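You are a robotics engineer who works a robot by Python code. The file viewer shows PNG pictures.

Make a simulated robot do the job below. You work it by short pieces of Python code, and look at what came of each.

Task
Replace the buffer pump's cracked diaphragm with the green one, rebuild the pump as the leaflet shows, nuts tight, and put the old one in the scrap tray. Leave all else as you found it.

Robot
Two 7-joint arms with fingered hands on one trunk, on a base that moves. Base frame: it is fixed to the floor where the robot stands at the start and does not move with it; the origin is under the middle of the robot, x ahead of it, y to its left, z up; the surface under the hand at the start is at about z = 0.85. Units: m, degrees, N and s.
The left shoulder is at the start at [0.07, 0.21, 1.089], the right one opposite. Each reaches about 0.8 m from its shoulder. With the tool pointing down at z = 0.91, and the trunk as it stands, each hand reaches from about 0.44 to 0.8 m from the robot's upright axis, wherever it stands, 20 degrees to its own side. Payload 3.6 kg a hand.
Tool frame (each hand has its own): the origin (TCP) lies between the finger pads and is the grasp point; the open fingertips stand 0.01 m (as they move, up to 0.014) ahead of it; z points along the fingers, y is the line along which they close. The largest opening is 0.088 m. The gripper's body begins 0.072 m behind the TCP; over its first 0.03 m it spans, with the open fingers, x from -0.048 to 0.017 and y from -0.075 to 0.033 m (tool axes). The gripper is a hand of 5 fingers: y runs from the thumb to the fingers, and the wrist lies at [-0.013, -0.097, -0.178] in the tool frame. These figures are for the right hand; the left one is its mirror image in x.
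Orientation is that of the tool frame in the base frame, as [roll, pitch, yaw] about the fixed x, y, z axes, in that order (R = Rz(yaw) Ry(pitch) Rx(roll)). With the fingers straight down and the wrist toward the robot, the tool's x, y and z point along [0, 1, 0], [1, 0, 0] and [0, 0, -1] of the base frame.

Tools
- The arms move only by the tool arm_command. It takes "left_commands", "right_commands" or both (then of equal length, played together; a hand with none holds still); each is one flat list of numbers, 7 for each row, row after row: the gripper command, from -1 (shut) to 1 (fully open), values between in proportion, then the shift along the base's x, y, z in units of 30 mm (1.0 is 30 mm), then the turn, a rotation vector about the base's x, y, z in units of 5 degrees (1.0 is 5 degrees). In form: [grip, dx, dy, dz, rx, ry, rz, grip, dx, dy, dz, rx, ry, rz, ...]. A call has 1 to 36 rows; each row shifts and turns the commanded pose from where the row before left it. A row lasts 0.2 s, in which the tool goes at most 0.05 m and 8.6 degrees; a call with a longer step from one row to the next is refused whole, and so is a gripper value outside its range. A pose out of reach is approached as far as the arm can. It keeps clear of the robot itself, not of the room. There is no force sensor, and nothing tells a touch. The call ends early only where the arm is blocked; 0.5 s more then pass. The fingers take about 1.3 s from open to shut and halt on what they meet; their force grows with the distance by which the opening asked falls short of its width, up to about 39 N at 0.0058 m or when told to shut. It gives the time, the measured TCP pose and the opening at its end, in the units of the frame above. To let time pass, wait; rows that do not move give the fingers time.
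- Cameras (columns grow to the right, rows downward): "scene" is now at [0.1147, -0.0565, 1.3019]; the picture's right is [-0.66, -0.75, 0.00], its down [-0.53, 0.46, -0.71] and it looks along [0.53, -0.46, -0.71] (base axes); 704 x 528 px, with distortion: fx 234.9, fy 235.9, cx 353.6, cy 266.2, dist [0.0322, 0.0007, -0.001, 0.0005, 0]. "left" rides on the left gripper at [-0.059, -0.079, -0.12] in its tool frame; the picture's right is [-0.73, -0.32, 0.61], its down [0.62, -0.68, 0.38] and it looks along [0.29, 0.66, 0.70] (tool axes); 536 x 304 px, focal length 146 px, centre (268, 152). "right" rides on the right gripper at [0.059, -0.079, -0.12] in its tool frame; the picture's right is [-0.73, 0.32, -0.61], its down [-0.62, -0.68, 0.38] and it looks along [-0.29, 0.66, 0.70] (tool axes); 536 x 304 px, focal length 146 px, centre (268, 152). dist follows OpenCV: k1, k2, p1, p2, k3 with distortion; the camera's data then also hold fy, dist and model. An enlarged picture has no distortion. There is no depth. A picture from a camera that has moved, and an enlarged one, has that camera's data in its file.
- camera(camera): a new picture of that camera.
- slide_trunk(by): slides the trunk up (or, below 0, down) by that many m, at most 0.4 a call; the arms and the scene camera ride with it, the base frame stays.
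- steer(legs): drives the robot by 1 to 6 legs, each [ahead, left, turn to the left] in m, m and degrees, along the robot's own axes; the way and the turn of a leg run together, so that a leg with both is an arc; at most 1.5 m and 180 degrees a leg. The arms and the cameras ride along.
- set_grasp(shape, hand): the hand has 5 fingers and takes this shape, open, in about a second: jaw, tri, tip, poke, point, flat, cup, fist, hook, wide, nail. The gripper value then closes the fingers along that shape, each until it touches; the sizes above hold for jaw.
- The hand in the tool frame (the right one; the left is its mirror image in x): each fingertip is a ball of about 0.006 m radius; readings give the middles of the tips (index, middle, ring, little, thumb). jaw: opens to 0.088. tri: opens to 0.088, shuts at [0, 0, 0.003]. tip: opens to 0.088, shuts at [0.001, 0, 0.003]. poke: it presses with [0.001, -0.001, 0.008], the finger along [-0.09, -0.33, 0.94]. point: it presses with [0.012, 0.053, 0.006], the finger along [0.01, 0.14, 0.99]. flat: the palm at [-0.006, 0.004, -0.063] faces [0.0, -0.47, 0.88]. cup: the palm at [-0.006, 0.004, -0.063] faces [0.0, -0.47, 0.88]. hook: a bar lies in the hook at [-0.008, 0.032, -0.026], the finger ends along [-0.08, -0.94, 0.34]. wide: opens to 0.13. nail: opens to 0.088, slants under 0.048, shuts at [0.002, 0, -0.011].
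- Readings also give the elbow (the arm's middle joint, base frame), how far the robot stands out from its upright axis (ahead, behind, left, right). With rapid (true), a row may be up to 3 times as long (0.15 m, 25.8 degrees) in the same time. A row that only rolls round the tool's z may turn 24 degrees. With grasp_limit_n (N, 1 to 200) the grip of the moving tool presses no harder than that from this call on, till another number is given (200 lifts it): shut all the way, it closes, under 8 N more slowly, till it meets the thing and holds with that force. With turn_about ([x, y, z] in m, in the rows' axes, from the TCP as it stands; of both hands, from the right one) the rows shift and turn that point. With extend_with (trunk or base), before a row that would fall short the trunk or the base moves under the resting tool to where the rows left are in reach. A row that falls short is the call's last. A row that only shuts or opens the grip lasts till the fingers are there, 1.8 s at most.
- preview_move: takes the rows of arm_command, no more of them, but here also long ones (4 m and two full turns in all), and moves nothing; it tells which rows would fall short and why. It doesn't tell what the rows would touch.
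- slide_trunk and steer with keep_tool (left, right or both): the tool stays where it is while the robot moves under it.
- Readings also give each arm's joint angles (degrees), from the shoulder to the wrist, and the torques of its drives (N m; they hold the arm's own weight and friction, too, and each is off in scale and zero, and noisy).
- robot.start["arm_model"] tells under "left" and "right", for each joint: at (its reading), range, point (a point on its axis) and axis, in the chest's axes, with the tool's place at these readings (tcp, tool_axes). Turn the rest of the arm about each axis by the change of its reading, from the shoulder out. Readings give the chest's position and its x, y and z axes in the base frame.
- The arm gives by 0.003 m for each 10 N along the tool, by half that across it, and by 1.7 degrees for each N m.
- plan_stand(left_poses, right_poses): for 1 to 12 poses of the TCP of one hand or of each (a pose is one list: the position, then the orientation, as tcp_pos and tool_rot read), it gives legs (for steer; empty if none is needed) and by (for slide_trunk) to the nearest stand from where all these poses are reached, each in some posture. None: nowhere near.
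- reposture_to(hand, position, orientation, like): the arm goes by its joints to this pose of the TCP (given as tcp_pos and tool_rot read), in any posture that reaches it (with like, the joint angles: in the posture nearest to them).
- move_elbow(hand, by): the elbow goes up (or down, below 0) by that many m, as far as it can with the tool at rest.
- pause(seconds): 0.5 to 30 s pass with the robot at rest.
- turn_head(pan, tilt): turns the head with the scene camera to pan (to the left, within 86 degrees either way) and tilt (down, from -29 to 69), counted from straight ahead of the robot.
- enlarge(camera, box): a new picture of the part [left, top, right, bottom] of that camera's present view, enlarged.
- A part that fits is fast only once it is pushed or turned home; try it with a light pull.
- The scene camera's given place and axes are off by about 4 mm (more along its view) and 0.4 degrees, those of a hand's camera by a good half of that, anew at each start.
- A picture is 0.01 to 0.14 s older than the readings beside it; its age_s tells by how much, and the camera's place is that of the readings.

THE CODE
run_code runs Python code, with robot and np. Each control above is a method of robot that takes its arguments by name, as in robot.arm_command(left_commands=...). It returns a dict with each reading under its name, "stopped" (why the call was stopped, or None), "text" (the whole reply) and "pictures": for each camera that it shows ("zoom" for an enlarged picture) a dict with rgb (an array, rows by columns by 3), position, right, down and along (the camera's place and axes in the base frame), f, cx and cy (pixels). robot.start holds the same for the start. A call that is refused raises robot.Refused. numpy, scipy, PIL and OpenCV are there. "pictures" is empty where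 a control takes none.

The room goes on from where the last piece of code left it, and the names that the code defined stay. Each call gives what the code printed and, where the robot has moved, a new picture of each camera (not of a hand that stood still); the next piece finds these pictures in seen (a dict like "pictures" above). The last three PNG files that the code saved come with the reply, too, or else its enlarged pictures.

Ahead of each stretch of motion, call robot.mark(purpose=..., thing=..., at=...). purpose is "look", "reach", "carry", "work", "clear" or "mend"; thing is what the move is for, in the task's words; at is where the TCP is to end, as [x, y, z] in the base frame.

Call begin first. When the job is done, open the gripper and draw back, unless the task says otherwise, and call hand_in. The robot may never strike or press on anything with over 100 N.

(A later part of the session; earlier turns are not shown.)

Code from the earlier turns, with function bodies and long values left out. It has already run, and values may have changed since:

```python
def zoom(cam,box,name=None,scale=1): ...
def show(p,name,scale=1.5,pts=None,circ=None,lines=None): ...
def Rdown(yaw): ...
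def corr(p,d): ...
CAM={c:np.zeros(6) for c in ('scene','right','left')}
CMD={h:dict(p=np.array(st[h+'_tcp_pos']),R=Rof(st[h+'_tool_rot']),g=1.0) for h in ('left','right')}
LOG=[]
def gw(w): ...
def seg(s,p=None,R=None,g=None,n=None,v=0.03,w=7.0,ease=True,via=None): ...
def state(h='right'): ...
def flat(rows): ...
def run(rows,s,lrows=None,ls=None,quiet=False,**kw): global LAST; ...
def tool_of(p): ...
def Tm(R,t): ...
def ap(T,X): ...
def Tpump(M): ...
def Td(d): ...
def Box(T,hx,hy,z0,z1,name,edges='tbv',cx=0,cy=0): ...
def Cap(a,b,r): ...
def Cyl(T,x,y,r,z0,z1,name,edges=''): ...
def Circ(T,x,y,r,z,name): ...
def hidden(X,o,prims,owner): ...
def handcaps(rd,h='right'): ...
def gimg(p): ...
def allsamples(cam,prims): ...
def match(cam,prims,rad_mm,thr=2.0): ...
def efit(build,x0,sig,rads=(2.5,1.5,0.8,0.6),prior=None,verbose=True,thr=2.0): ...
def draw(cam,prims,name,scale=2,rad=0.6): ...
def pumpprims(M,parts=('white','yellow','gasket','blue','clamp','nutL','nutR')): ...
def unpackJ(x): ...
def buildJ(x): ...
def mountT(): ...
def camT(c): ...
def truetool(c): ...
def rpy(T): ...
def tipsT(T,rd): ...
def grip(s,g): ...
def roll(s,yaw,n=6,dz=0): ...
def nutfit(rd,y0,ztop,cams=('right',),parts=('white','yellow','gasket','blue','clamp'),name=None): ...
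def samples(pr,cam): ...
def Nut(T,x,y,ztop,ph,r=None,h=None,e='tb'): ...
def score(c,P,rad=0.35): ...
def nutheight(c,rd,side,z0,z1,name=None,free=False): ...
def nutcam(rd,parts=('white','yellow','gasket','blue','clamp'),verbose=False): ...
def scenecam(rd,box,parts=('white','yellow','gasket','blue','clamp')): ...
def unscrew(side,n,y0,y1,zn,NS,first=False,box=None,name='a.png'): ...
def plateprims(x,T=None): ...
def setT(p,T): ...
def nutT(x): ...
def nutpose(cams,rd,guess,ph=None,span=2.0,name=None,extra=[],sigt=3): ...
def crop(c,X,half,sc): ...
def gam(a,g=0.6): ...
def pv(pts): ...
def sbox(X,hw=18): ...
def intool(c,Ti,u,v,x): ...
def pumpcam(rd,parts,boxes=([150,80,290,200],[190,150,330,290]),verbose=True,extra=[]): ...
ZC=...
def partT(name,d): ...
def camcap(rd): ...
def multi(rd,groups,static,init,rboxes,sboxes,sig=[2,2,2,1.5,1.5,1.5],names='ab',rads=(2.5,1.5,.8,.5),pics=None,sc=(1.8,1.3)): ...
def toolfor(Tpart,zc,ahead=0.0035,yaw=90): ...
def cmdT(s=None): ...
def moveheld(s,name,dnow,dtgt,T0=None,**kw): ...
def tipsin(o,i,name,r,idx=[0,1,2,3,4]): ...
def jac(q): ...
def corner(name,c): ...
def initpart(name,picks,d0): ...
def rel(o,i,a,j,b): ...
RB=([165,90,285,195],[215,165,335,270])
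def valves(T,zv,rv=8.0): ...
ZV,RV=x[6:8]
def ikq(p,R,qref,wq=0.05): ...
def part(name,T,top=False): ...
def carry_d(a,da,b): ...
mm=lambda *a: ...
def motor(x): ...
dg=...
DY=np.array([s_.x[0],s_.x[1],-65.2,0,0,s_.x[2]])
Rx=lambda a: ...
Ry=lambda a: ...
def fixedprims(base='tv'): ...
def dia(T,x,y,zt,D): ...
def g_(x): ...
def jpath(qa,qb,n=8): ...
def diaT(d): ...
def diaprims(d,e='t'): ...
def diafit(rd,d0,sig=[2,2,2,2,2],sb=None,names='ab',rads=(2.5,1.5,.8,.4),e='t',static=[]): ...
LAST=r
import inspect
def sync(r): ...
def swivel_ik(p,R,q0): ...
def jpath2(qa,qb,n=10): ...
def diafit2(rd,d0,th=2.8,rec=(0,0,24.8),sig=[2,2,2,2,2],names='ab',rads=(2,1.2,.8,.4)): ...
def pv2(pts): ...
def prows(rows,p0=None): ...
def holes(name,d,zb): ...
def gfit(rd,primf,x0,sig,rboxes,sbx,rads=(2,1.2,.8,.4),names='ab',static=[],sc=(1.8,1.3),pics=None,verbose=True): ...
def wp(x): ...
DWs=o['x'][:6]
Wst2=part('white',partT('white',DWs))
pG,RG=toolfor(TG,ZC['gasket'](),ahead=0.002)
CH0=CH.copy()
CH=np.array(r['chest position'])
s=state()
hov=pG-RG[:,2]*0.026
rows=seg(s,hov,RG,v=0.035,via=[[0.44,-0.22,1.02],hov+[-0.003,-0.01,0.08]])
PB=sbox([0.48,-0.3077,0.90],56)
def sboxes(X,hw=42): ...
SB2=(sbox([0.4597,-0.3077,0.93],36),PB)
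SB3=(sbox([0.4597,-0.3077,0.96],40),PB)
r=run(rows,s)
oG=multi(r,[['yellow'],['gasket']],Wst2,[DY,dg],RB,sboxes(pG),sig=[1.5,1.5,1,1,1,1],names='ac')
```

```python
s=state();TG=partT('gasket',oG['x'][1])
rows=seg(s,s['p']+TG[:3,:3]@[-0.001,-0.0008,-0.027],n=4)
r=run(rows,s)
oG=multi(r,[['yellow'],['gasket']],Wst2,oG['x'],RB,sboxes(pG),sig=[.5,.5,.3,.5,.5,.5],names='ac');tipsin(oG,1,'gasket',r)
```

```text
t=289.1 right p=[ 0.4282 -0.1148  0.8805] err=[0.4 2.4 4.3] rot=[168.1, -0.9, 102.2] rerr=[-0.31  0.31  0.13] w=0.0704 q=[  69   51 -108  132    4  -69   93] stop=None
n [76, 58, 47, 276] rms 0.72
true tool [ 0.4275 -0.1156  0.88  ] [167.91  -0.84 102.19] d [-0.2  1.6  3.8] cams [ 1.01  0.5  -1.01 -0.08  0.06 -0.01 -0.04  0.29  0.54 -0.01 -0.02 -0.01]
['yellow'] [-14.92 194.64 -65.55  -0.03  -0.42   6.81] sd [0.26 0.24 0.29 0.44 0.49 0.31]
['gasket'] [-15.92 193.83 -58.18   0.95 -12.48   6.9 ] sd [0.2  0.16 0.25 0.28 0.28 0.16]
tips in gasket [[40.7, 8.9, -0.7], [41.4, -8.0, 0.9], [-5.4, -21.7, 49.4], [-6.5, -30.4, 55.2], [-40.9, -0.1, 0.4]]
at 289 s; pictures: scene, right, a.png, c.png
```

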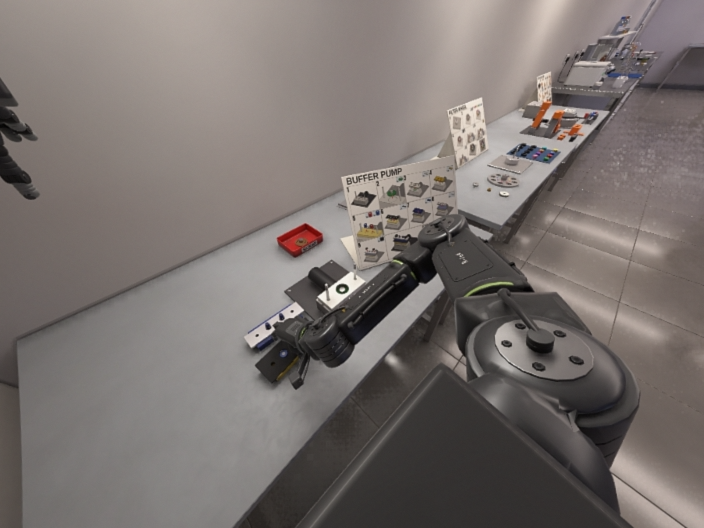

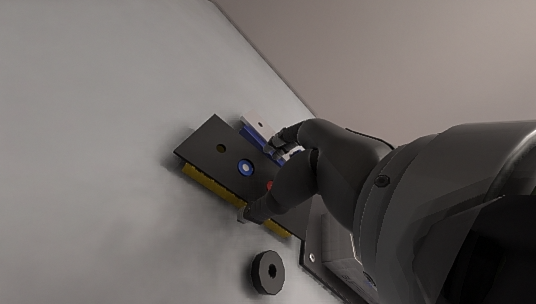

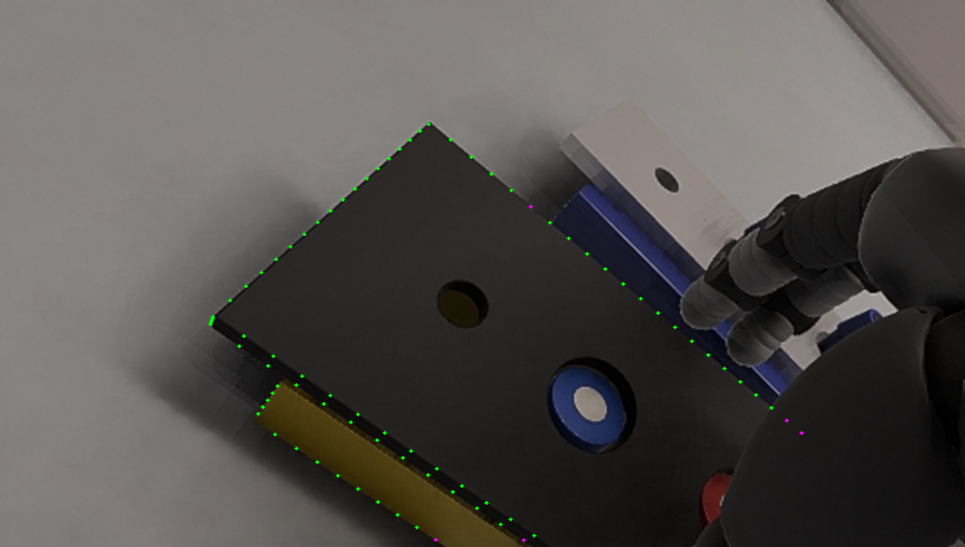

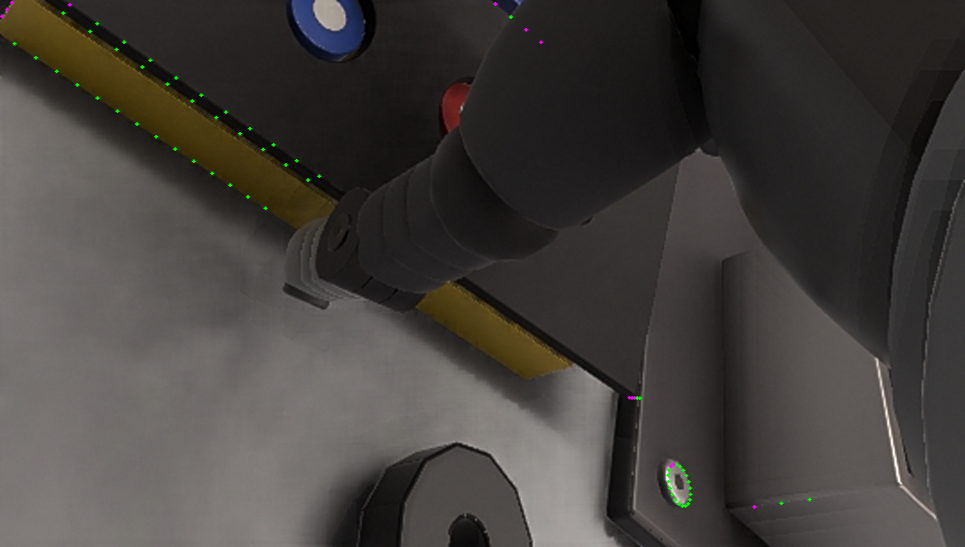

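```python
s=state()
rows=seg(s,s['p']+TG[:3,:3]@[0,0,-0.001],n=1)+grip(s,gw(0.047))
r=run(rows,s)
print(r['right_fingertips'])
oG=multi(r,[['yellow'],['gasket']],Wst2,oG['x'],RB,sboxes(pG),sig=[1,1,1,1,1.5,1],names='ac');tipsin(oG,1,'gasket',r)
```

```text
t=290.8 right p=[ 0.4266 -0.1147  0.8814] err=[-1.4  2.4  6.2] rot=[168.2, -1.0, 102.1] rerr=[-0.23  0.43  0.03] w=0.0389 q=[  69   51 -108  133    5  -69   93] stop=None
[[0.0079, 0.0322, 0.0046], [-0.0065, 0.0325, 0.0026], [-0.0209, -0.0068, -0.0525], [-0.0308, -0.0068, -0.0568], [-0.0002, -0.0259, 0.0023]]
n [70, 64, 46, 276] rms 0.76
true tool [ 0.4271 -0.1153  0.8825] [168.17  -0.95 102.15] d [-0.8  1.8  7.2] cams [ 1.65  0.81  0.84 -0.07  0.07  0.    0.01  0.29  0.43 -0.01 -0.03 -0.03]
['yellow'] [-14.98 194.99 -65.55  -0.35  -0.52   7.04] sd [0.42 0.27 0.75 0.68 1.4  0.4 ]
['gasket'] [-15.85 194.67 -56.82   1.18 -14.15   7.93] sd [0.4  0.17 0.61 0.44 0.49 0.23]
tips in gasket [[32.6, 7.4, -0.9], [32.8, -7.1, 1.0], [-4.4, -21.6, 57.5], [-4.4, -31.5, 61.7], [-25.5, -0.0, 3.7]]
at 291 s; pictures: scene, right, a.png, c.png
```

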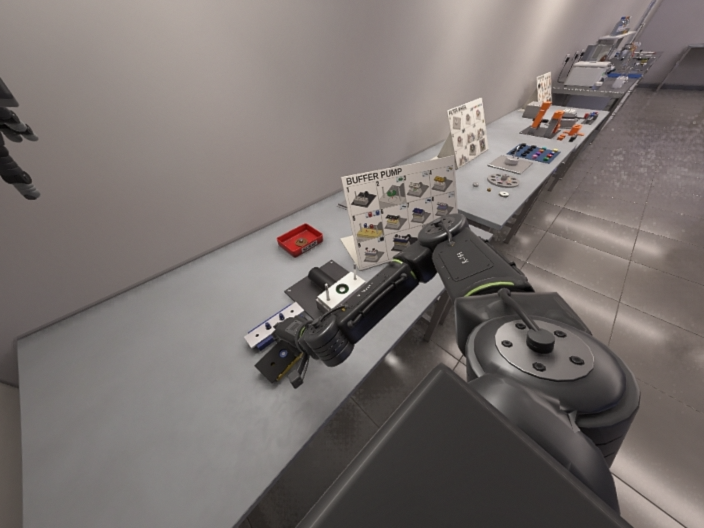

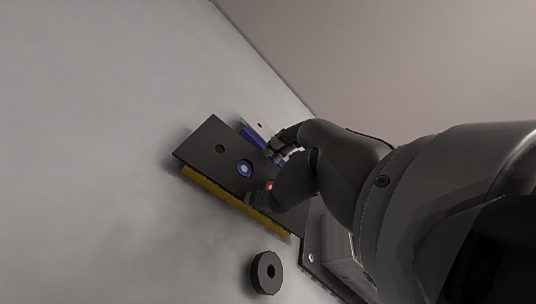

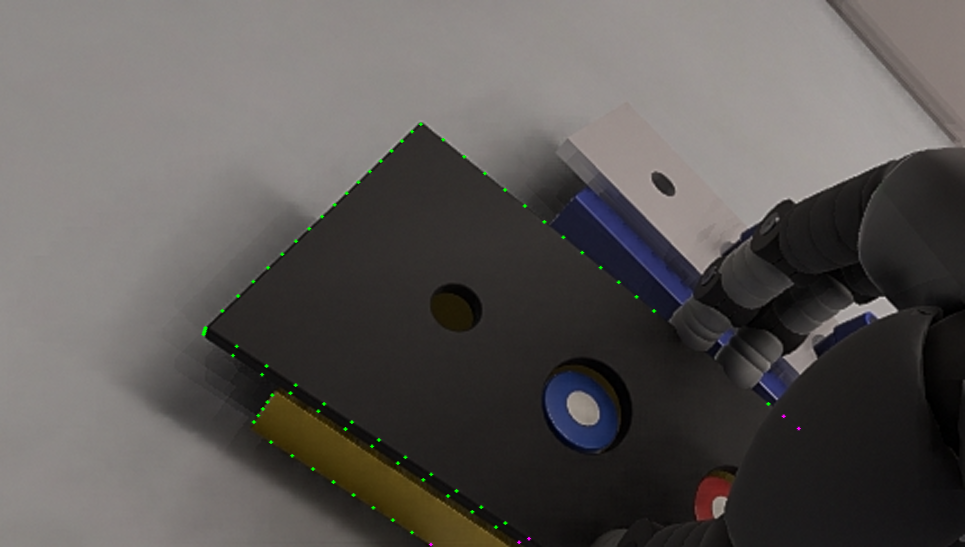

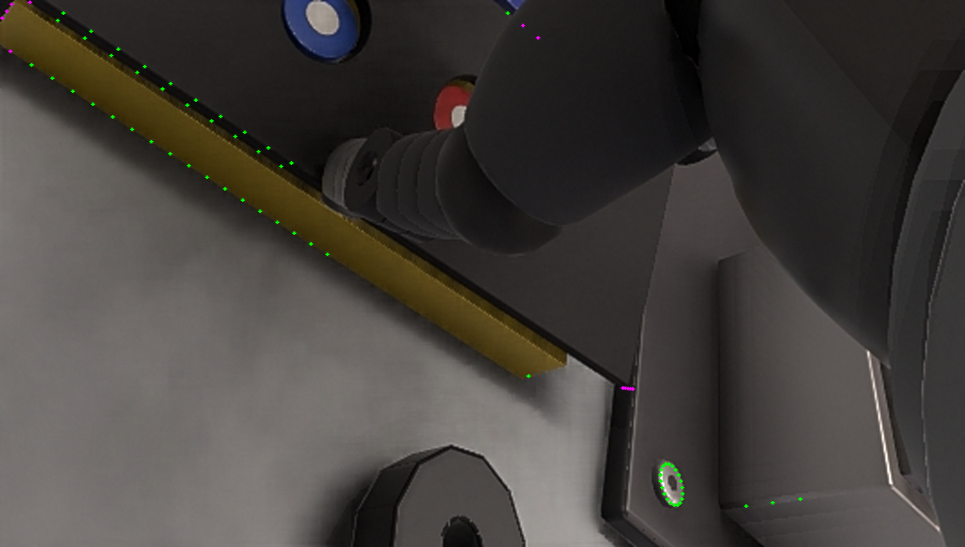

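```python
T=oG['T']
tips=ap(T,np.array(r['right_fingertips'])[[0,1,4]])
pr=zoom('right',[225,175,285,225]);c=corr(pr,CAM['right']+np.array([1.65,0.81,0.84,-0.07,0.07,0]));show(c,'a.png',1.8,pts=tips,circ=0.006)
pr=zoom('right',[245,130,305,180]);c=corr(pr,CAM['right']+np.array([1.65,0.81,0.84,-0.07,0.07,0]));show(c,'b.png',1.8,pts=tips,circ=0.006)
ps=zoom('scene',[255,325,325,385],'c.png',1.4)
print(r['right_joint torques'],LOG[-2]['right_joint torques'])
```

```text
[4.16, 1.83, 0.69, 1.54, 0.41, 0.08, -0.22] [6.72, 3.02, 3.38, 2.38, -0.5, 0.06, 0.01]
at 291 s; pictures: a.png, b.png, c.png
```

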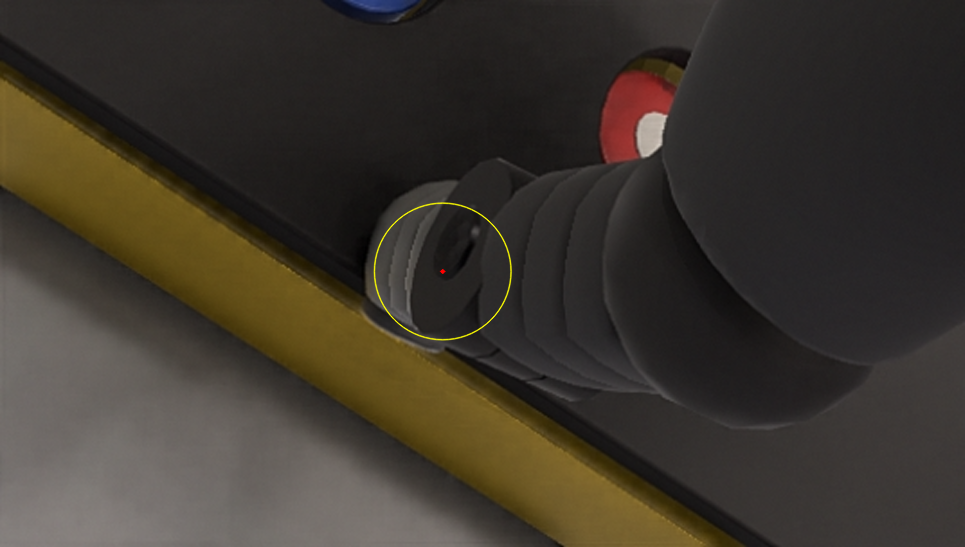

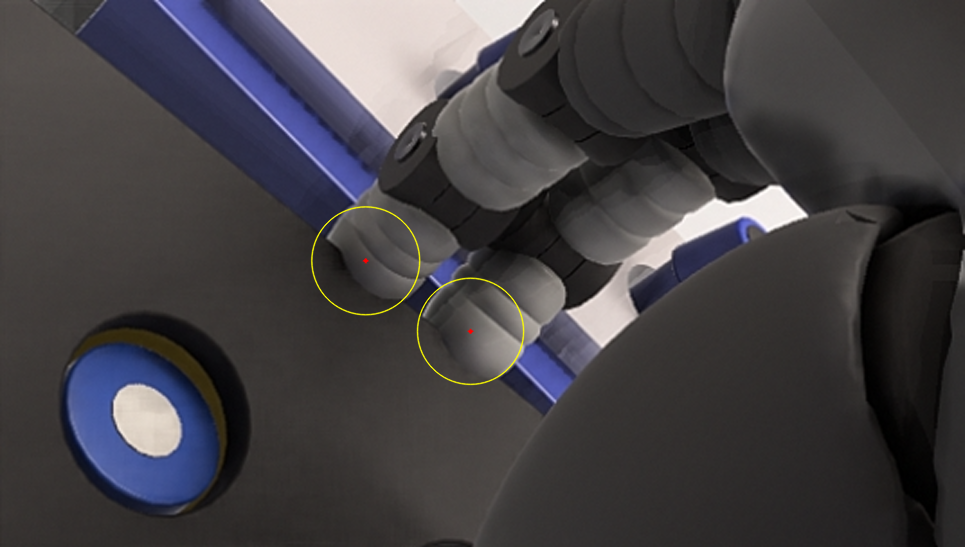

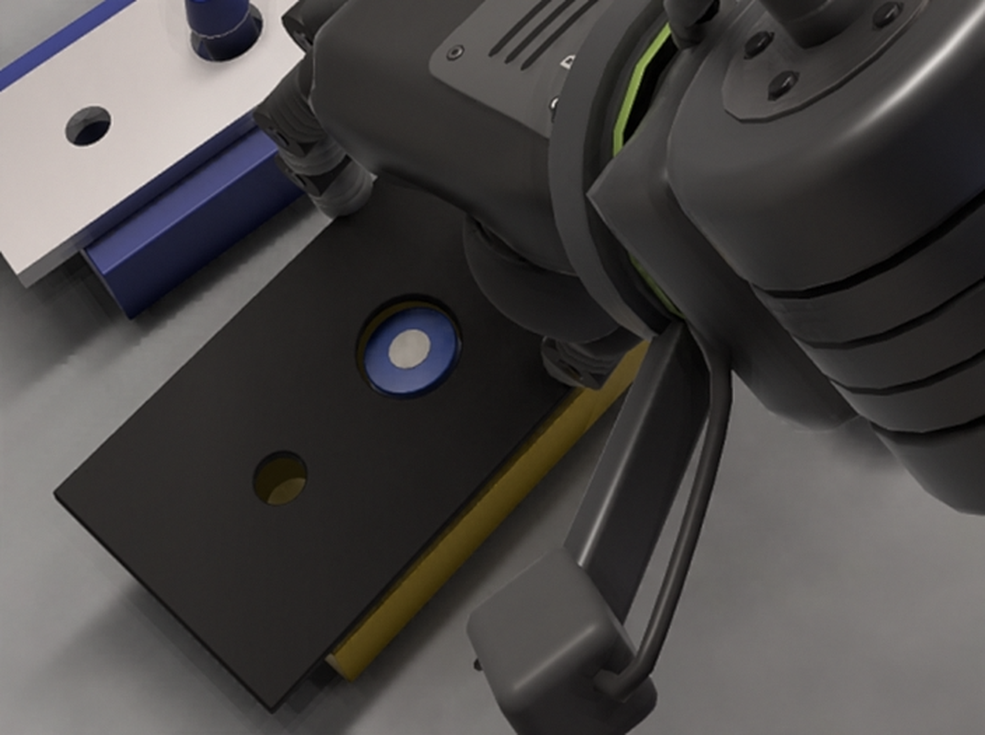

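```python
for e in LOG:
    if 120<e['time']<213 or e['time']>268:
        f=np.array(e['right_fingertips'])*1000
        print(e['time'],e['right_shape'],np.round(e['right_tcp_pos'],4),e['right_grip_width'],f[0].round(1).tolist(),f[1].round(1).tolist(),f[2].round(1).tolist(),f[4].round(1).tolist())
```

```text
121.4 tri [ 0.4561 -0.2563  0.9793] 0.0197 [7.6, 17.4, 3.1] [-7.2, 15.8, 3.9] [-20.5, -4.9, -54.1] [0.8, -18.3, 1.7]
126.9 tri [ 0.4543 -0.2546  0.9794] 0.0197 [7.0, 14.3, 3.8] [-6.8, 16.8, 2.8] [-20.8, -3.8, -55.0] [0.2, -17.9, 1.9]
132.4 tri [ 0.4547 -0.2553  0.9801] 0.0209 [7.1, 16.1, 2.7] [-7.9, 15.1, 3.1] [-20.8, -3.8, -55.0] [-1.1, -17.8, 2.1]
138.2 tri [ 0.3781 -0.1729  0.8645] 0.0397 [6.9, 25.8, 2.7] [-7.1, 27.0, 3.5] [-21.1, -5.7, -47.3] [0.5, -27.3, 3.4]
142.8 tri [ 0.4599 -0.3095  0.9543] 0.0757 [7.0, 43.1, 4.2] [-7.5, 43.3, 3.5] [-21.4, -5.8, -46.1] [-0.5, -43.9, 2.9]
144.8 tri [ 0.4602 -0.31    0.9538] 0.0454 [6.7, 27.8, 3.1] [-7.9, 29.2, 3.1] [-21.5, -5.6, -49.3] [-0.9, -29.7, 3.4]
147.4 tri [ 0.4594 -0.3072  1.0047] 0.0091 [7.0, 10.4, 3.2] [-7.3, 9.0, 3.4] [-20.8, -5.3, -45.5] [-0.1, -9.3, 1.8]
150.2 tri [ 0.4588 -0.3064  0.976 ] 0.0551 [8.0, 33.5, 4.0] [-6.9, 35.1, 3.4] [-20.8, -5.3, -45.5] [0.2, -34.4, 1.6]
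152.4 tri [ 0.4592 -0.3065  0.9724] 0.0333 [6.8, 23.5, 3.6] [-7.7, 22.9, 3.1] [-21.1, -5.4, -51.1] [0.8, -25.5, 3.3]
154.4 tri [ 0.4604 -0.3076  0.9639] 0.0354 [6.8, 23.5, 3.6] [-7.7, 22.9, 3.1] [-20.8, -4.6, -51.7] [0.0, -24.5, 2.0]
156.5 tri [ 0.4586 -0.3073  1.0024] 0.0621 [6.9, 36.1, 4.2] [-7.1, 35.7, 3.2] [-21.2, -5.6, -45.8] [0.0, -36.6, 3.5]
159.3 jaw [ 0.4596 -0.3036  0.9462] 0.0701 [5.2, 42.4, 3.2] [-8.6, 42.1, 2.4] [-22.7, 43.2, -0.2] [0.2, -43.1, 1.4]
161.7 jaw [ 0.4597 -0.3019  0.9577] 0.0465 [5.9, 28.8, 3.3] [-8.7, 29.5, 4.7] [-22.6, 29.4, -0.6] [-0.4, -30.6, 3.6]
168.1 jaw [ 0.4585 -0.3031  0.948 ] 0.0386 [5.7, 29.6, 3.1] [-8.8, 30.6, 4.7] [-22.3, 31.3, -0.1] [0.6, -28.7, 3.1]
169.3 jaw [ 0.4577 -0.3039  0.9591] 0.039 [6.4, 30.8, 3.2] [-8.5, 30.5, 3.8] [-23.1, 29.9, 0.4] [1.1, -29.1, 2.9]
171.3 jaw [ 0.4596 -0.3035  1.0022] 0.0432 [5.3, 28.4, 4.5] [-8.3, 29.1, 4.9] [-24.1, 29.1, 0.3] [0.8, -30.3, 3.1]
175.3 jaw [ 0.514  -0.1143  0.8725] 0.0448 [5.6, 29.3, 2.2] [-8.3, 29.1, 4.9] [-22.9, 28.8, -0.2] [1.0, -31.4, 3.4]
177.4 jaw [ 0.5134 -0.115   0.8698] 0.0691 [5.1, 40.3, 4.2] [-8.2, 39.8, 3.2] [-23.5, 41.2, -0.3] [-0.8, -41.7, 2.4]
180.7 jaw [ 0.4592 -0.3076  0.9956] 0.0684 [5.1, 40.3, 4.2] [-8.2, 39.8, 3.2] [-23.5, 41.2, -0.3] [-0.1, -40.1, 3.0]
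183.4 tri [ 0.4603 -0.3049  0.9295] 0.0757 [7.5, 39.0, 5.0] [-7.0, 41.9, 2.6] [-20.7, -5.8, -46.3] [0.3, -43.9, 2.6]
185.9 tri [ 0.4596 -0.3061  0.9264] 0.0339 [5.5, 28.5, 3.2] [-8.7, 30.1, 3.0] [-20.7, -5.8, -52.2] [-0.5, -27.9, 3.1]
187.2 tri [ 0.4605 -0.3069  0.941 ] 0.031 [6.5, 27.2, 3.1] [-6.0, 28.2, 4.2] [-20.9, -4.7, -55.3] [-0.3, -29.0, 3.0]
189.4 tri [ 0.4597 -0.3071  0.9955] 0.0305 [5.0, 25.9, 3.0] [-6.0, 28.2, 4.2] [-20.9, -4.7, -55.3] [-5.5, -28.6, 2.7]
193.6 tri [ 0.4256 -0.1056  0.8711] 0.0244 [6.9, 22.4, 4.0] [-3.3, 27.6, 4.7] [-20.9, -4.7, -55.3] [-25.6, -23.7, -3.5]
197.9 tri [ 0.4267 -0.1084  0.8702] 0.028 [8.1, 23.5, 3.8] [-2.5, 28.6, 4.5] [-20.9, -4.7, -55.3] [-10.8, -29.9, 1.3]
199.8 tri [ 0.4245 -0.1097  0.8667] 0.0678 [7.4, 40.4, 1.8] [-6.8, 41.3, 3.5] [-21.2, -6.2, -47.3] [-0.3, -39.6, 2.3]
203.4 tri [ 0.4583 -0.3068  0.9892] 0.066 [6.4, 39.2, 3.2] [-6.6, 39.0, 2.9] [-21.2, -6.2, -47.3] [-0.3, -39.6, 2.3]
205.4 tri [ 0.4608 -0.3048  0.9142] 0.0628 [6.7, 37.7, 3.6] [-8.0, 36.5, 2.9] [-21.2, -6.2, -47.3] [0.1, -38.2, 2.5]
208.0 tri [ 0.4596 -0.3052  0.9133] 0.0456 [6.3, 31.8, 3.0] [-7.9, 31.7, 2.5] [-21.0, -2.9, -54.5] [-0.5, -32.9, 2.5]
209.4 tri [ 0.4586 -0.3055  0.93  ] 0.0505 [6.6, 33.1, 3.9] [-7.5, 32.8, 4.5] [-21.1, -3.2, -56.1] [0.0, -32.5, 3.8]
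212.0 tri [ 0.4603 -0.3055  1.0007] 0.0411 [7.3, 32.0, 3.3] [-7.5, 32.1, 3.4] [-21.1, -3.2, -56.1] [1.0, -32.8, 3.2]
270.2 tri [ 0.3661 -0.5349  0.866 ] 0.0397 [7.3, 32.4, 4.2] [-6.6, 33.2, 2.7] [-20.6, -5.8, -50.6] [-0.2, -31.9, 3.1]
271.4 tri [ 0.3647 -0.5357  0.8957] 0.0384 [6.6, 31.1, 3.2] [-6.7, 31.0, 3.1] [-21.3, -4.0, -54.9] [-1.0, -32.9, 3.1]
274.4 tri [ 0.4583 -0.3073  0.9968] 0.0456 [6.6, 31.1, 3.2] [-7.0, 31.5, 3.5] [-21.5, -3.6, -56.4] [1.4, -33.6, 3.0]
275.6 tri [ 0.4603 -0.3029  0.9925] 0.0426 [6.6, 31.1, 3.2] [-7.0, 31.5, 3.5] [-21.5, -3.6, -56.4] [0.7, -34.1, 3.1]
277.0 tri [ 0.4611 -0.3027  0.9868] 0.0499 [7.0, 31.0, 3.1] [-7.0, 31.5, 3.5] [-21.5, -3.6, -56.4] [-0.1, -35.1, 2.5]
279.4 tri [ 0.46   -0.3039  0.9161] 0.0424 [6.9, 30.7, 2.7] [-6.4, 31.4, 4.0] [-21.5, -3.6, -56.4] [-0.3, -34.2, 2.2]
280.4 tri [ 0.4603 -0.3036  0.9148] 0.0383 [7.6, 30.7, 3.2] [-6.4, 31.4, 4.0] [-20.4, -4.7, -55.4] [-0.6, -33.2, 2.7]
282.9 tri [ 0.461  -0.302   1.0024] 0.0668 [8.8, 38.8, 3.8] [-8.1, 38.5, 4.1] [-21.4, -6.5, -45.9] [0.0, -40.0, 3.3]
285.3 tri [ 0.4601 -0.3038  1.0014] 0.0668 [8.8, 38.8, 3.8] [-8.1, 38.5, 4.1] [-21.4, -6.5, -45.9] [0.0, -40.0, 3.3]
287.8 tri [ 0.4215 -0.1139  0.9058] 0.0704 [8.3, 40.2, 4.3] [-8.6, 40.7, 2.5] [-21.4, -6.5, -45.9] [-0.2, -41.5, 3.7]
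289.1 tri [ 0.4282 -0.1148  0.8805] 0.0704 [8.3, 40.2, 4.3] [-8.6, 40.7, 2.5] [-21.4, -6.5, -45.9] [-0.2, -41.5, 3.7]
290.8 tri [ 0.4266 -0.1147  0.8814] 0.0389 [7.9, 32.2, 4.6] [-6.5, 32.5, 2.6] [-20.9, -6.8, -52.5] [-0.2, -25.9, 2.3]
at 291 s; pictures: none, as the robot has not moved
```

```python
robot.mark(purpose='mend',thing='regrip the gasket lightly',at=CMD['right']['p'].round(4).tolist())
s=state()
rows=grip(s,gw(0.067))
r=run(rows,s)
print(r['right_fingertips'],r['right_joint torques'])
oG=multi(r,[['yellow'],['gasket']],Wst2,oG['x'],RB,sboxes(pG),sig=[1,1,1,1,3,1],names='ab',rads=(4,2.5,1.5,.8,.5));tipsin(oG,1,'gasket',r)
pr=zoom('right',[165,140,285,260],'c.png',1.7)
```

```text
t=292.4 right p=[ 0.4267 -0.1135  0.8782] err=[-1.3  3.6  3. ] rot=[168.0, -0.9, 102.2] rerr=[-0.29  0.22  0.13] w=0.0659 q=[  68   51 -108  132    4  -69   93] stop=None
[[0.0084, 0.0405, 0.0037], [-0.0063, 0.0399, 0.003], [-0.0216, -0.006, -0.0473], [-0.0293, -0.0073, -0.0523], [0.0002, -0.0416, 0.0021]] [6.67, 2.92, 3.44, 2.47, -0.47, 0.0, -0.03]
n [41, 50, 29, 292] rms 0.71
true tool [ 0.427  -0.1159  0.8789] [168.04  -0.93 102.21] d [-1.   1.3  3.7] cams [ 1.68  0.06 -0.38 -0.04  0.07  0.03 -0.12  0.42  0.7   0.   -0.02 -0.04]
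['yellow'] [-14.88 194.56 -65.38  -0.21   0.45   7.02] sd [0.38 0.35 0.65 0.7  0.98 0.5 ]
['gasket'] [-16.13 195.29 -57.98   0.89 -17.47   7.46] sd [0.57 0.19 0.67 0.73 0.85 0.36]
tips in gasket [[40.0, 7.0, -4.8], [39.4, -7.8, -4.3], [-1.6, -23.8, 49.9], [-2.5, -31.6, 54.8], [-41.6, -0.9, 4.6]]
at 292 s; pictures: scene, right, a.png, b.png, c.png
```

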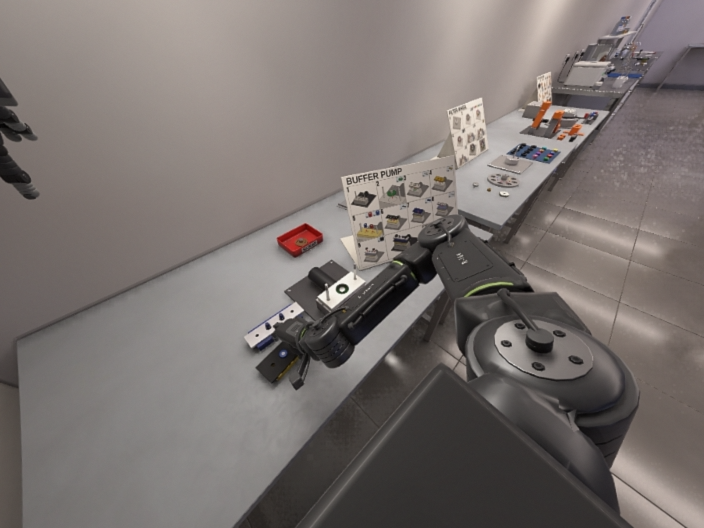

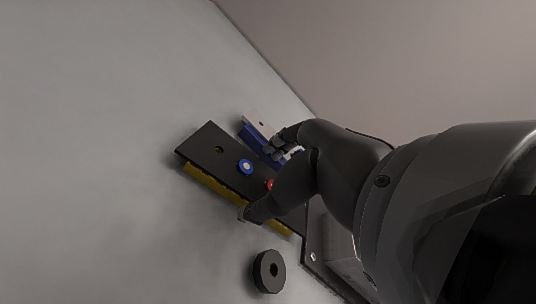

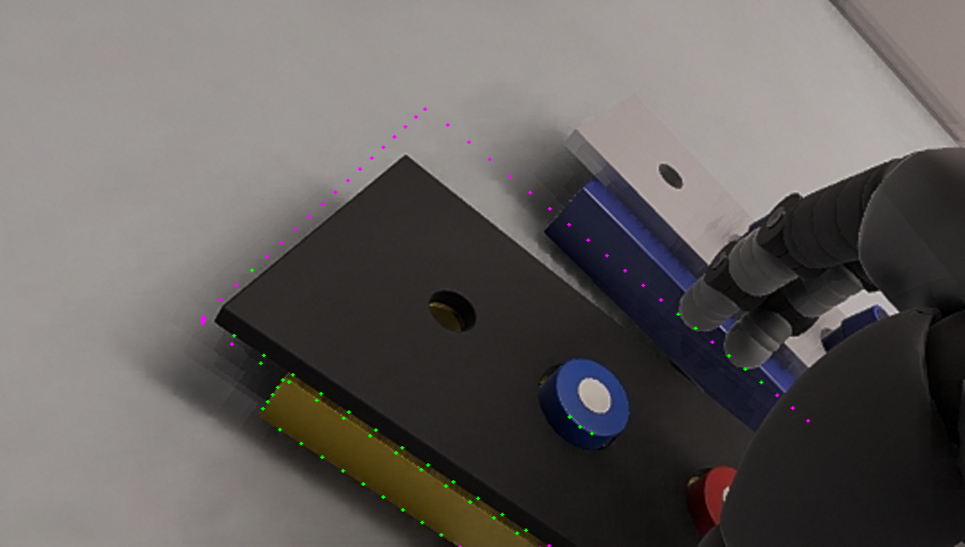

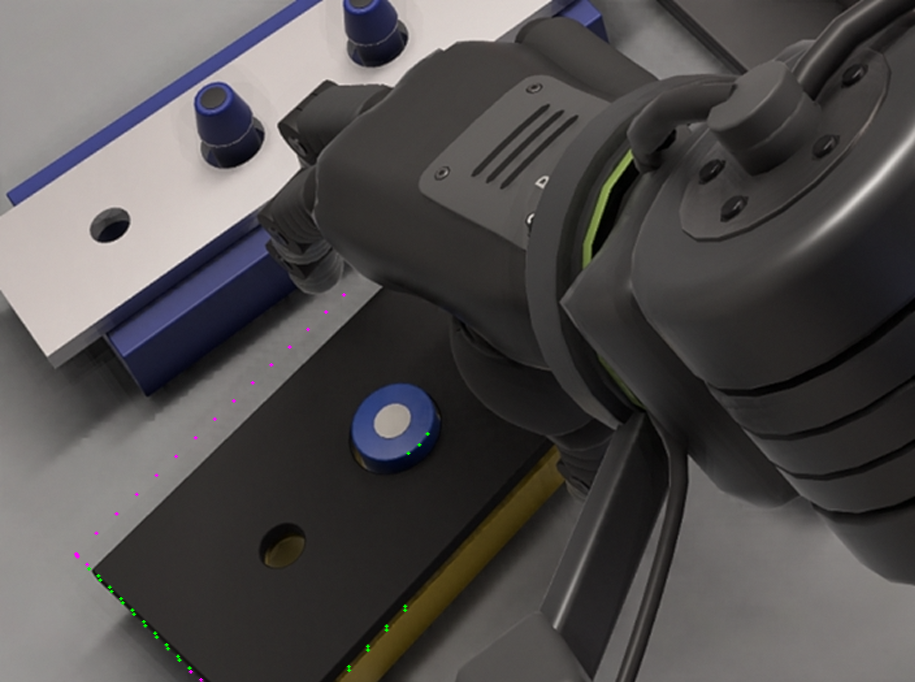

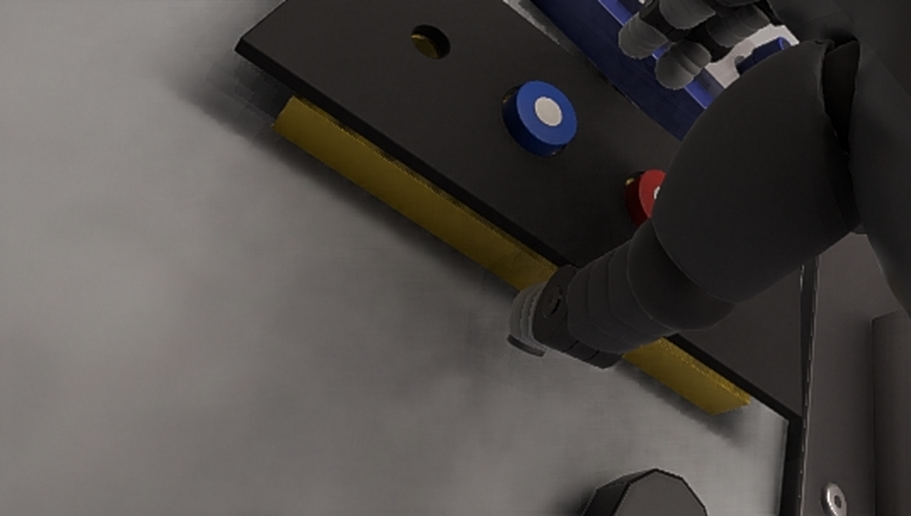

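```python
dY=np.array([-14.95,194.6,-65.3,0,0,6.9])
oG=multi(r,[['yellow'],['gasket']],Wst2,[dY,dY+[0,0,0,0,0,0]],RB,sboxes(pG),sig=[1.5,1.5,.3,.2,.2,1.5],names='ab',rads=(4,2.5,1.5,.8,.5));tipsin(oG,0,'yellow',r);rel(oG,0,'yellow',1,'gasket')
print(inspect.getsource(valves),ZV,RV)
```

```text
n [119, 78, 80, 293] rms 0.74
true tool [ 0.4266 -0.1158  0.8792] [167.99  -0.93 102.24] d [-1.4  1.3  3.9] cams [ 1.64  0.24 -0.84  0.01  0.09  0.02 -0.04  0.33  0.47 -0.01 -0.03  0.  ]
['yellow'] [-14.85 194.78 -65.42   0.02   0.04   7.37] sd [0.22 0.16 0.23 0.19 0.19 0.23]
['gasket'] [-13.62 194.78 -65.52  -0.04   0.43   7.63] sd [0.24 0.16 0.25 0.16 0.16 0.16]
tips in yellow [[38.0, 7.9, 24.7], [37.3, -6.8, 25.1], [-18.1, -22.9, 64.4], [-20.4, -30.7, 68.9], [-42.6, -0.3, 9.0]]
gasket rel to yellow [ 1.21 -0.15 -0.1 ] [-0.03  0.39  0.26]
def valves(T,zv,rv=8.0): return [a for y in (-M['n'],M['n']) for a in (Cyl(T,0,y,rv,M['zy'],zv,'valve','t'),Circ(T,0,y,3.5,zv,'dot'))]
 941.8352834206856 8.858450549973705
at 292 s; pictures: a.png, b.png
```

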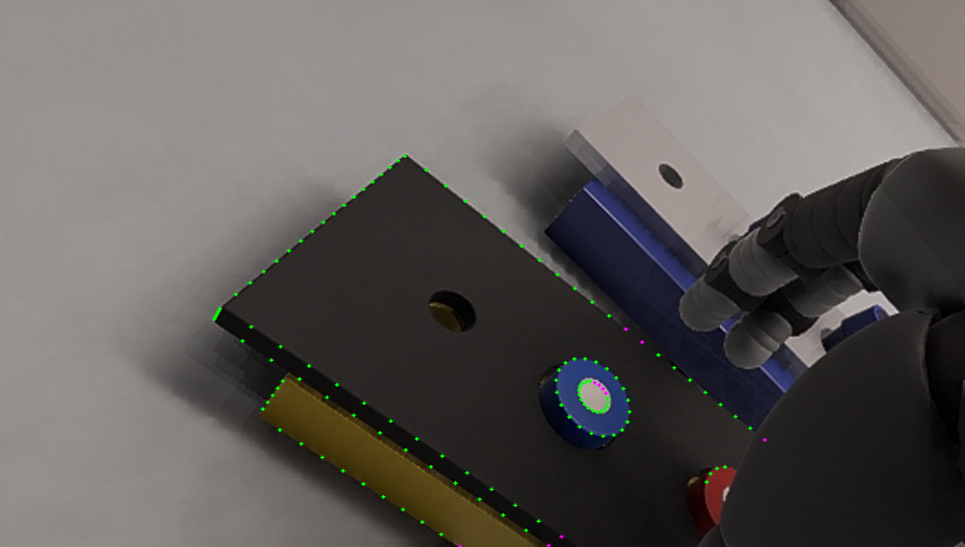

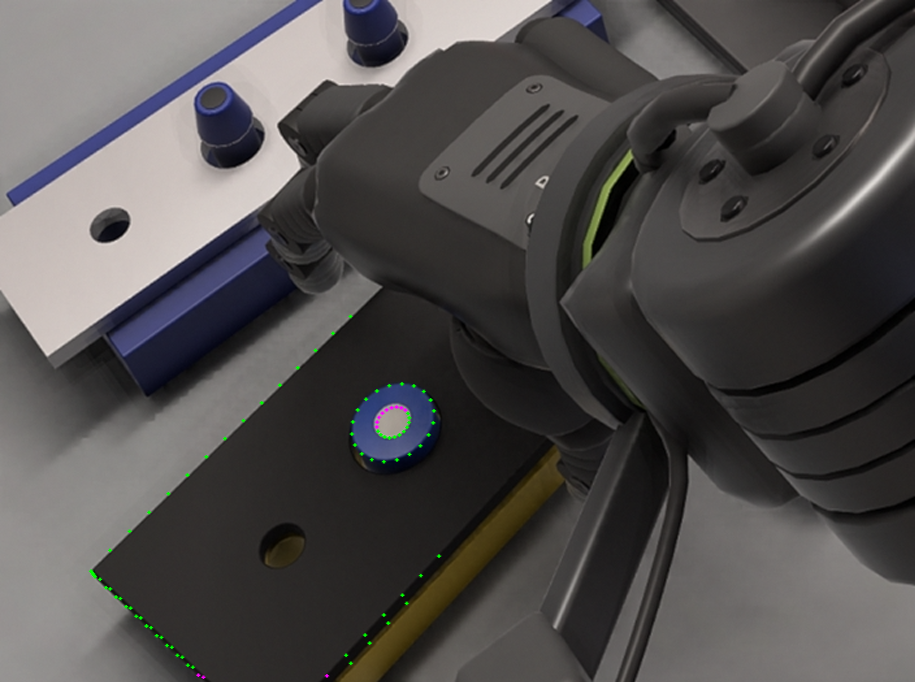

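```python
dY=oG['x'][0].copy();dY[2:5]=[-65.3,0,0];dG=oG['x'][1].copy();dG[2:5]=[-65.3,0,0]
TG=partT('gasket',dG);pG,RG=toolfor(TG,ZC['gasket']()-1.5,ahead=0.0033)
s=state()
T=Tm(RG,pG)@np.linalg.inv(oG['T'])@cmdT()
off=oG['T'][:3,3]-CMD['right']['p']
rows=seg(s,pG-off,T[:3,:3],n=4)
r=run(rows,s)
oG=multi(r,[['yellow'],['gasket']],Wst2,[dY,dG],RB,sboxes(pG),sig=[.5,.5,.2,.1,.1,.5],names='ac');tipsin(oG,1,'gasket',r)
```

```text
t=294.5 right p=[ 0.4312 -0.1149  0.868 ] err=[-0.2  1.1  1. ] rot=[179.5, -0.2, 102.0] rerr=[ 0.08 -0.22 -0.18] w=0.0659 q=[  73   48 -108  127   23  -66   86] stop=None
n [99, 67, 43, 186] rms 0.8
true tool [ 0.4308 -0.1166  0.8691] [179.67  -0.13 102.06] d [-0.6 -0.6  2.1] cams [ 0.12  0.52 -1.12 -0.01  0.02 -0.03 -0.1   0.31  0.26 -0.02 -0.01  0.08]
['yellow'] [-15.34 194.94 -65.32  -0.     0.01   7.41] sd [0.19 0.19 0.18 0.1  0.1  0.19]
['gasket'] [-13.78 194.9  -65.37  -0.     0.04   7.67] sd [0.19 0.18 0.19 0.1  0.1  0.13]
tips in gasket [[41.1, 6.0, -3.3], [40.4, -8.7, -2.7], [-5.9, -23.8, 47.3], [-7.3, -31.5, 52.3], [-41.1, -1.7, -2.3]]
at 294 s; pictures: scene, right, a.png, c.png
```

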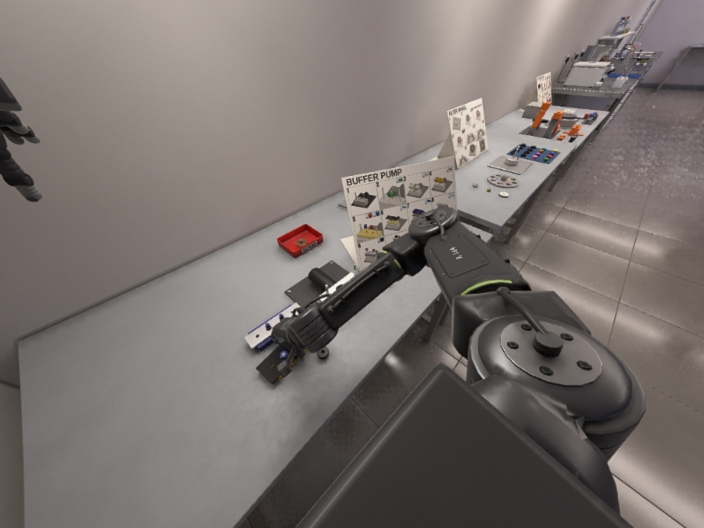

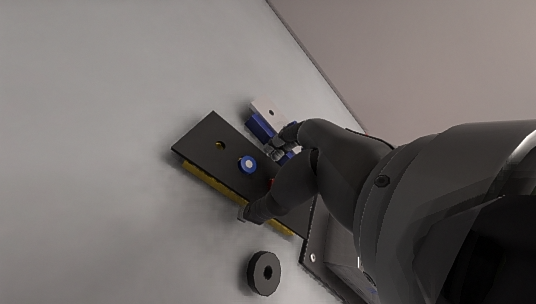

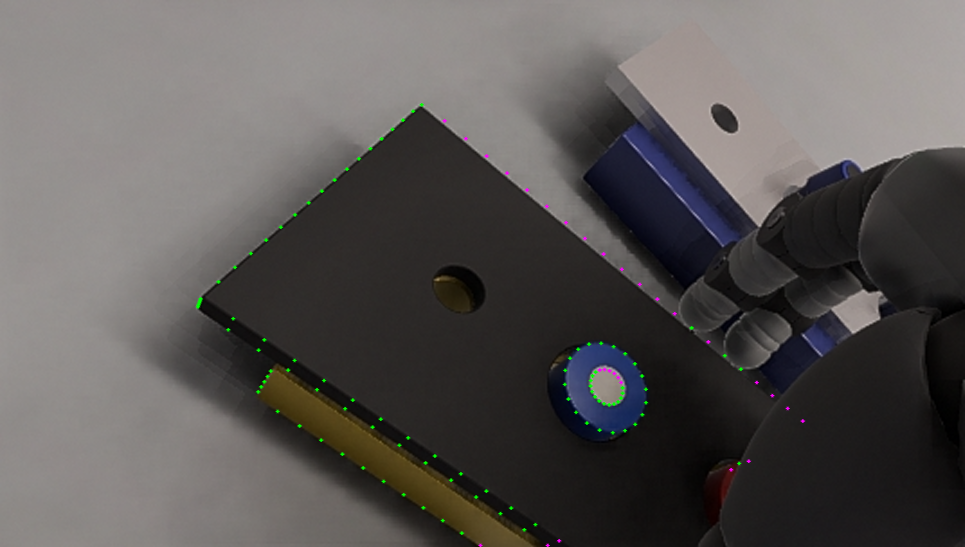

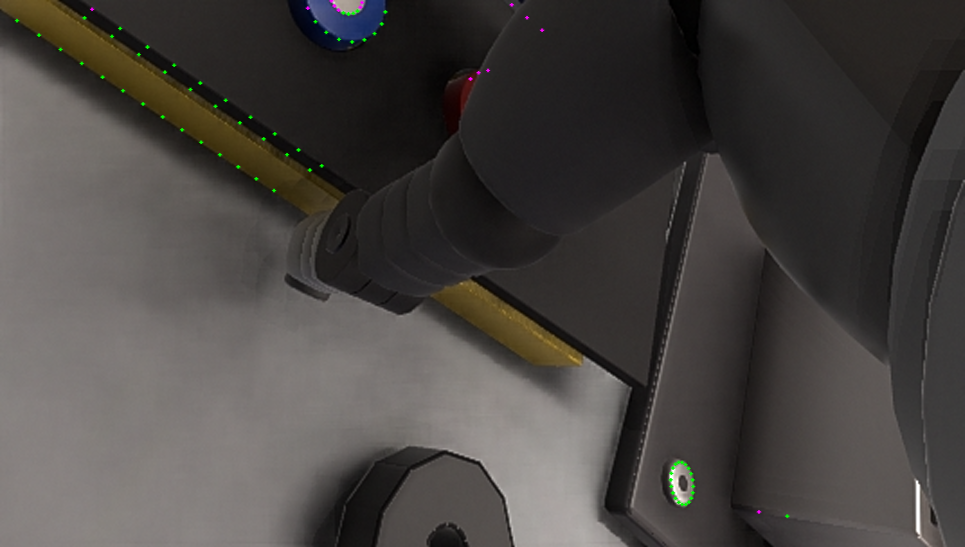

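```python
robot.mark(purpose='reach',thing='gasket',at=CMD['right']['p'].round(4).tolist())
s=state()
rows=seg(s,s['p']+[-0.0002,0.0012,0.0007],n=1)+grip(s,-1)
r=run(rows,s,grasp_limit_n=5)
print(r['right_fingertips'],r['right_joint torques'])
oG=multi(r,[['yellow'],['gasket']],Wst2,oG['x'],RB,sboxes(pG),sig=[.7,.7,.7,1,1,.7],names='ac');tipsin(oG,1,'gasket',r)
```

```text
t=295.8 right p=[ 0.4302 -0.1143  0.8687] err=[-1.   0.5  1. ] rot=[179.5, -0.2, 102.0] rerr=[ 0.08 -0.22 -0.18] w=0.0497 q=[  73   48 -108  127   23  -67   86] stop=None
[[0.0081, 0.0314, 0.0026], [-0.0072, 0.031, 0.0039], [-0.0205, -0.0065, -0.0495], [-0.0301, -0.0065, -0.0542], [0.0001, -0.0303, 0.0018]] [7.86, 2.11, 3.61, 1.83, -0.28, 0.04, -0.08]
n [107, 68, 40, 183] rms 0.73
true tool [ 0.4302 -0.1155  0.8701] [179.71  -0.16 102.04] d [-1.  -0.8  2.5] cams [ 1.39  0.49  0.27 -0.    0.06 -0.   -0.06  0.3  -0.13 -0.01 -0.01  0.01]
['yellow'] [-15.36 195.   -65.52  -0.42   1.09   7.39] sd [0.27 0.28 0.44 0.63 0.58 0.35]
['gasket'] [-14.01 195.69 -65.65   0.48   1.53   7.74] sd [0.23 0.19 0.42 0.32 0.34 0.14]
tips in gasket [[31.7, 6.0, -0.3], [31.2, -9.3, -1.5], [-8.0, -21.9, 50.8], [-8.2, -31.4, 55.6], [-30.1, -1.5, -1.3]]
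at 296 s; pictures: scene, right, a.png, c.png
```

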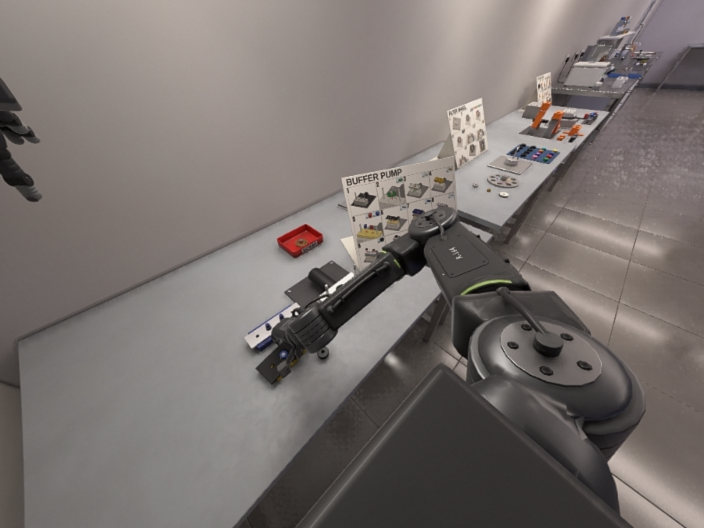

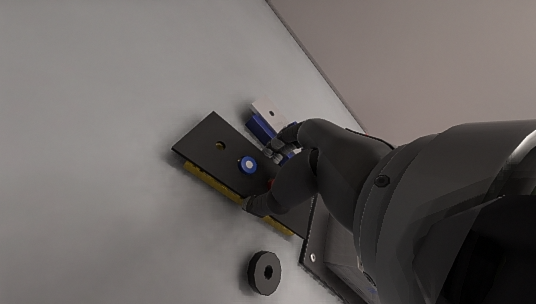

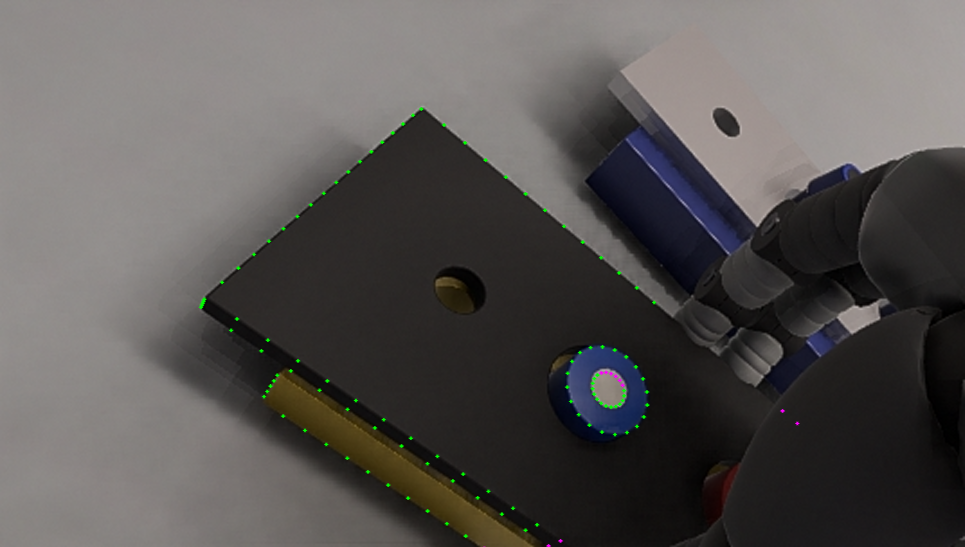

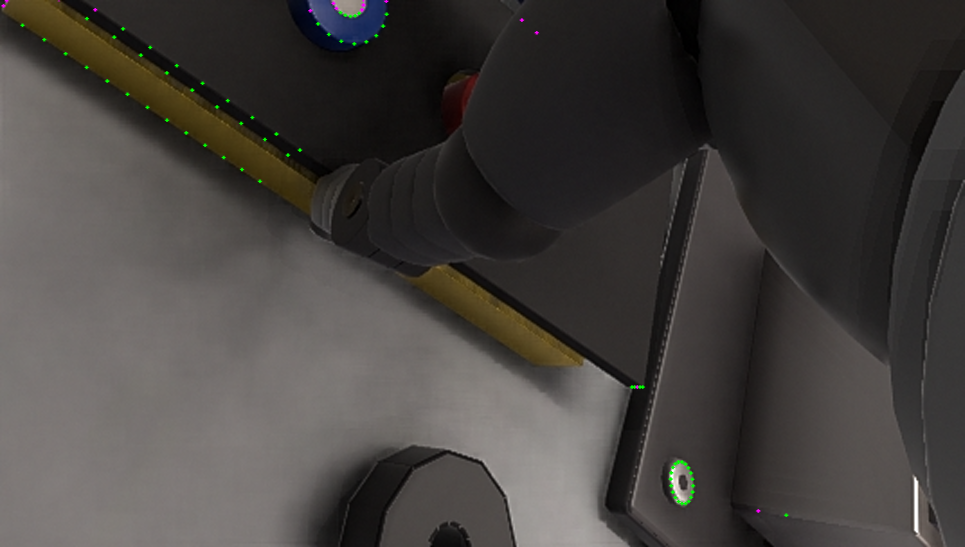

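```python
robot.mark(purpose='carry',thing='gasket off the yellow plate',at=[0.513,-0.121,0.882])
s=state()
rows=seg(s,s['p']+[0,0,0.016],n=4,ease=False)
r=run(rows,s)
print(r['right_fingertips'],r['right_joint torques'])
pr=zoom('right',[150,90,330,260],'a.png',1.8)
ps=zoom('scene',[245,325,325,390],'b.png',1.3)
```

```text
t=297.0 right p=[ 0.4312 -0.1134  0.8844] err=[-0.   1.4  0.7] rot=[179.5, -0.2, 102.0] rerr=[ 0.08 -0.22 -0.18] w=0.0492 q=[  75   49 -106  129   25  -68   86] stop=None
[[0.0066, 0.0297, 0.0039], [-0.0068, 0.0318, 0.0033], [-0.0209, -0.004, -0.0542], [-0.0303, -0.0057, -0.0583], [-0.0003, -0.0316, 0.0031]] [8.12, 1.86, 3.97, 2.11, -0.34, 0.01, -0.06]
at 297 s; pictures: scene, right, a.png, b.png
```

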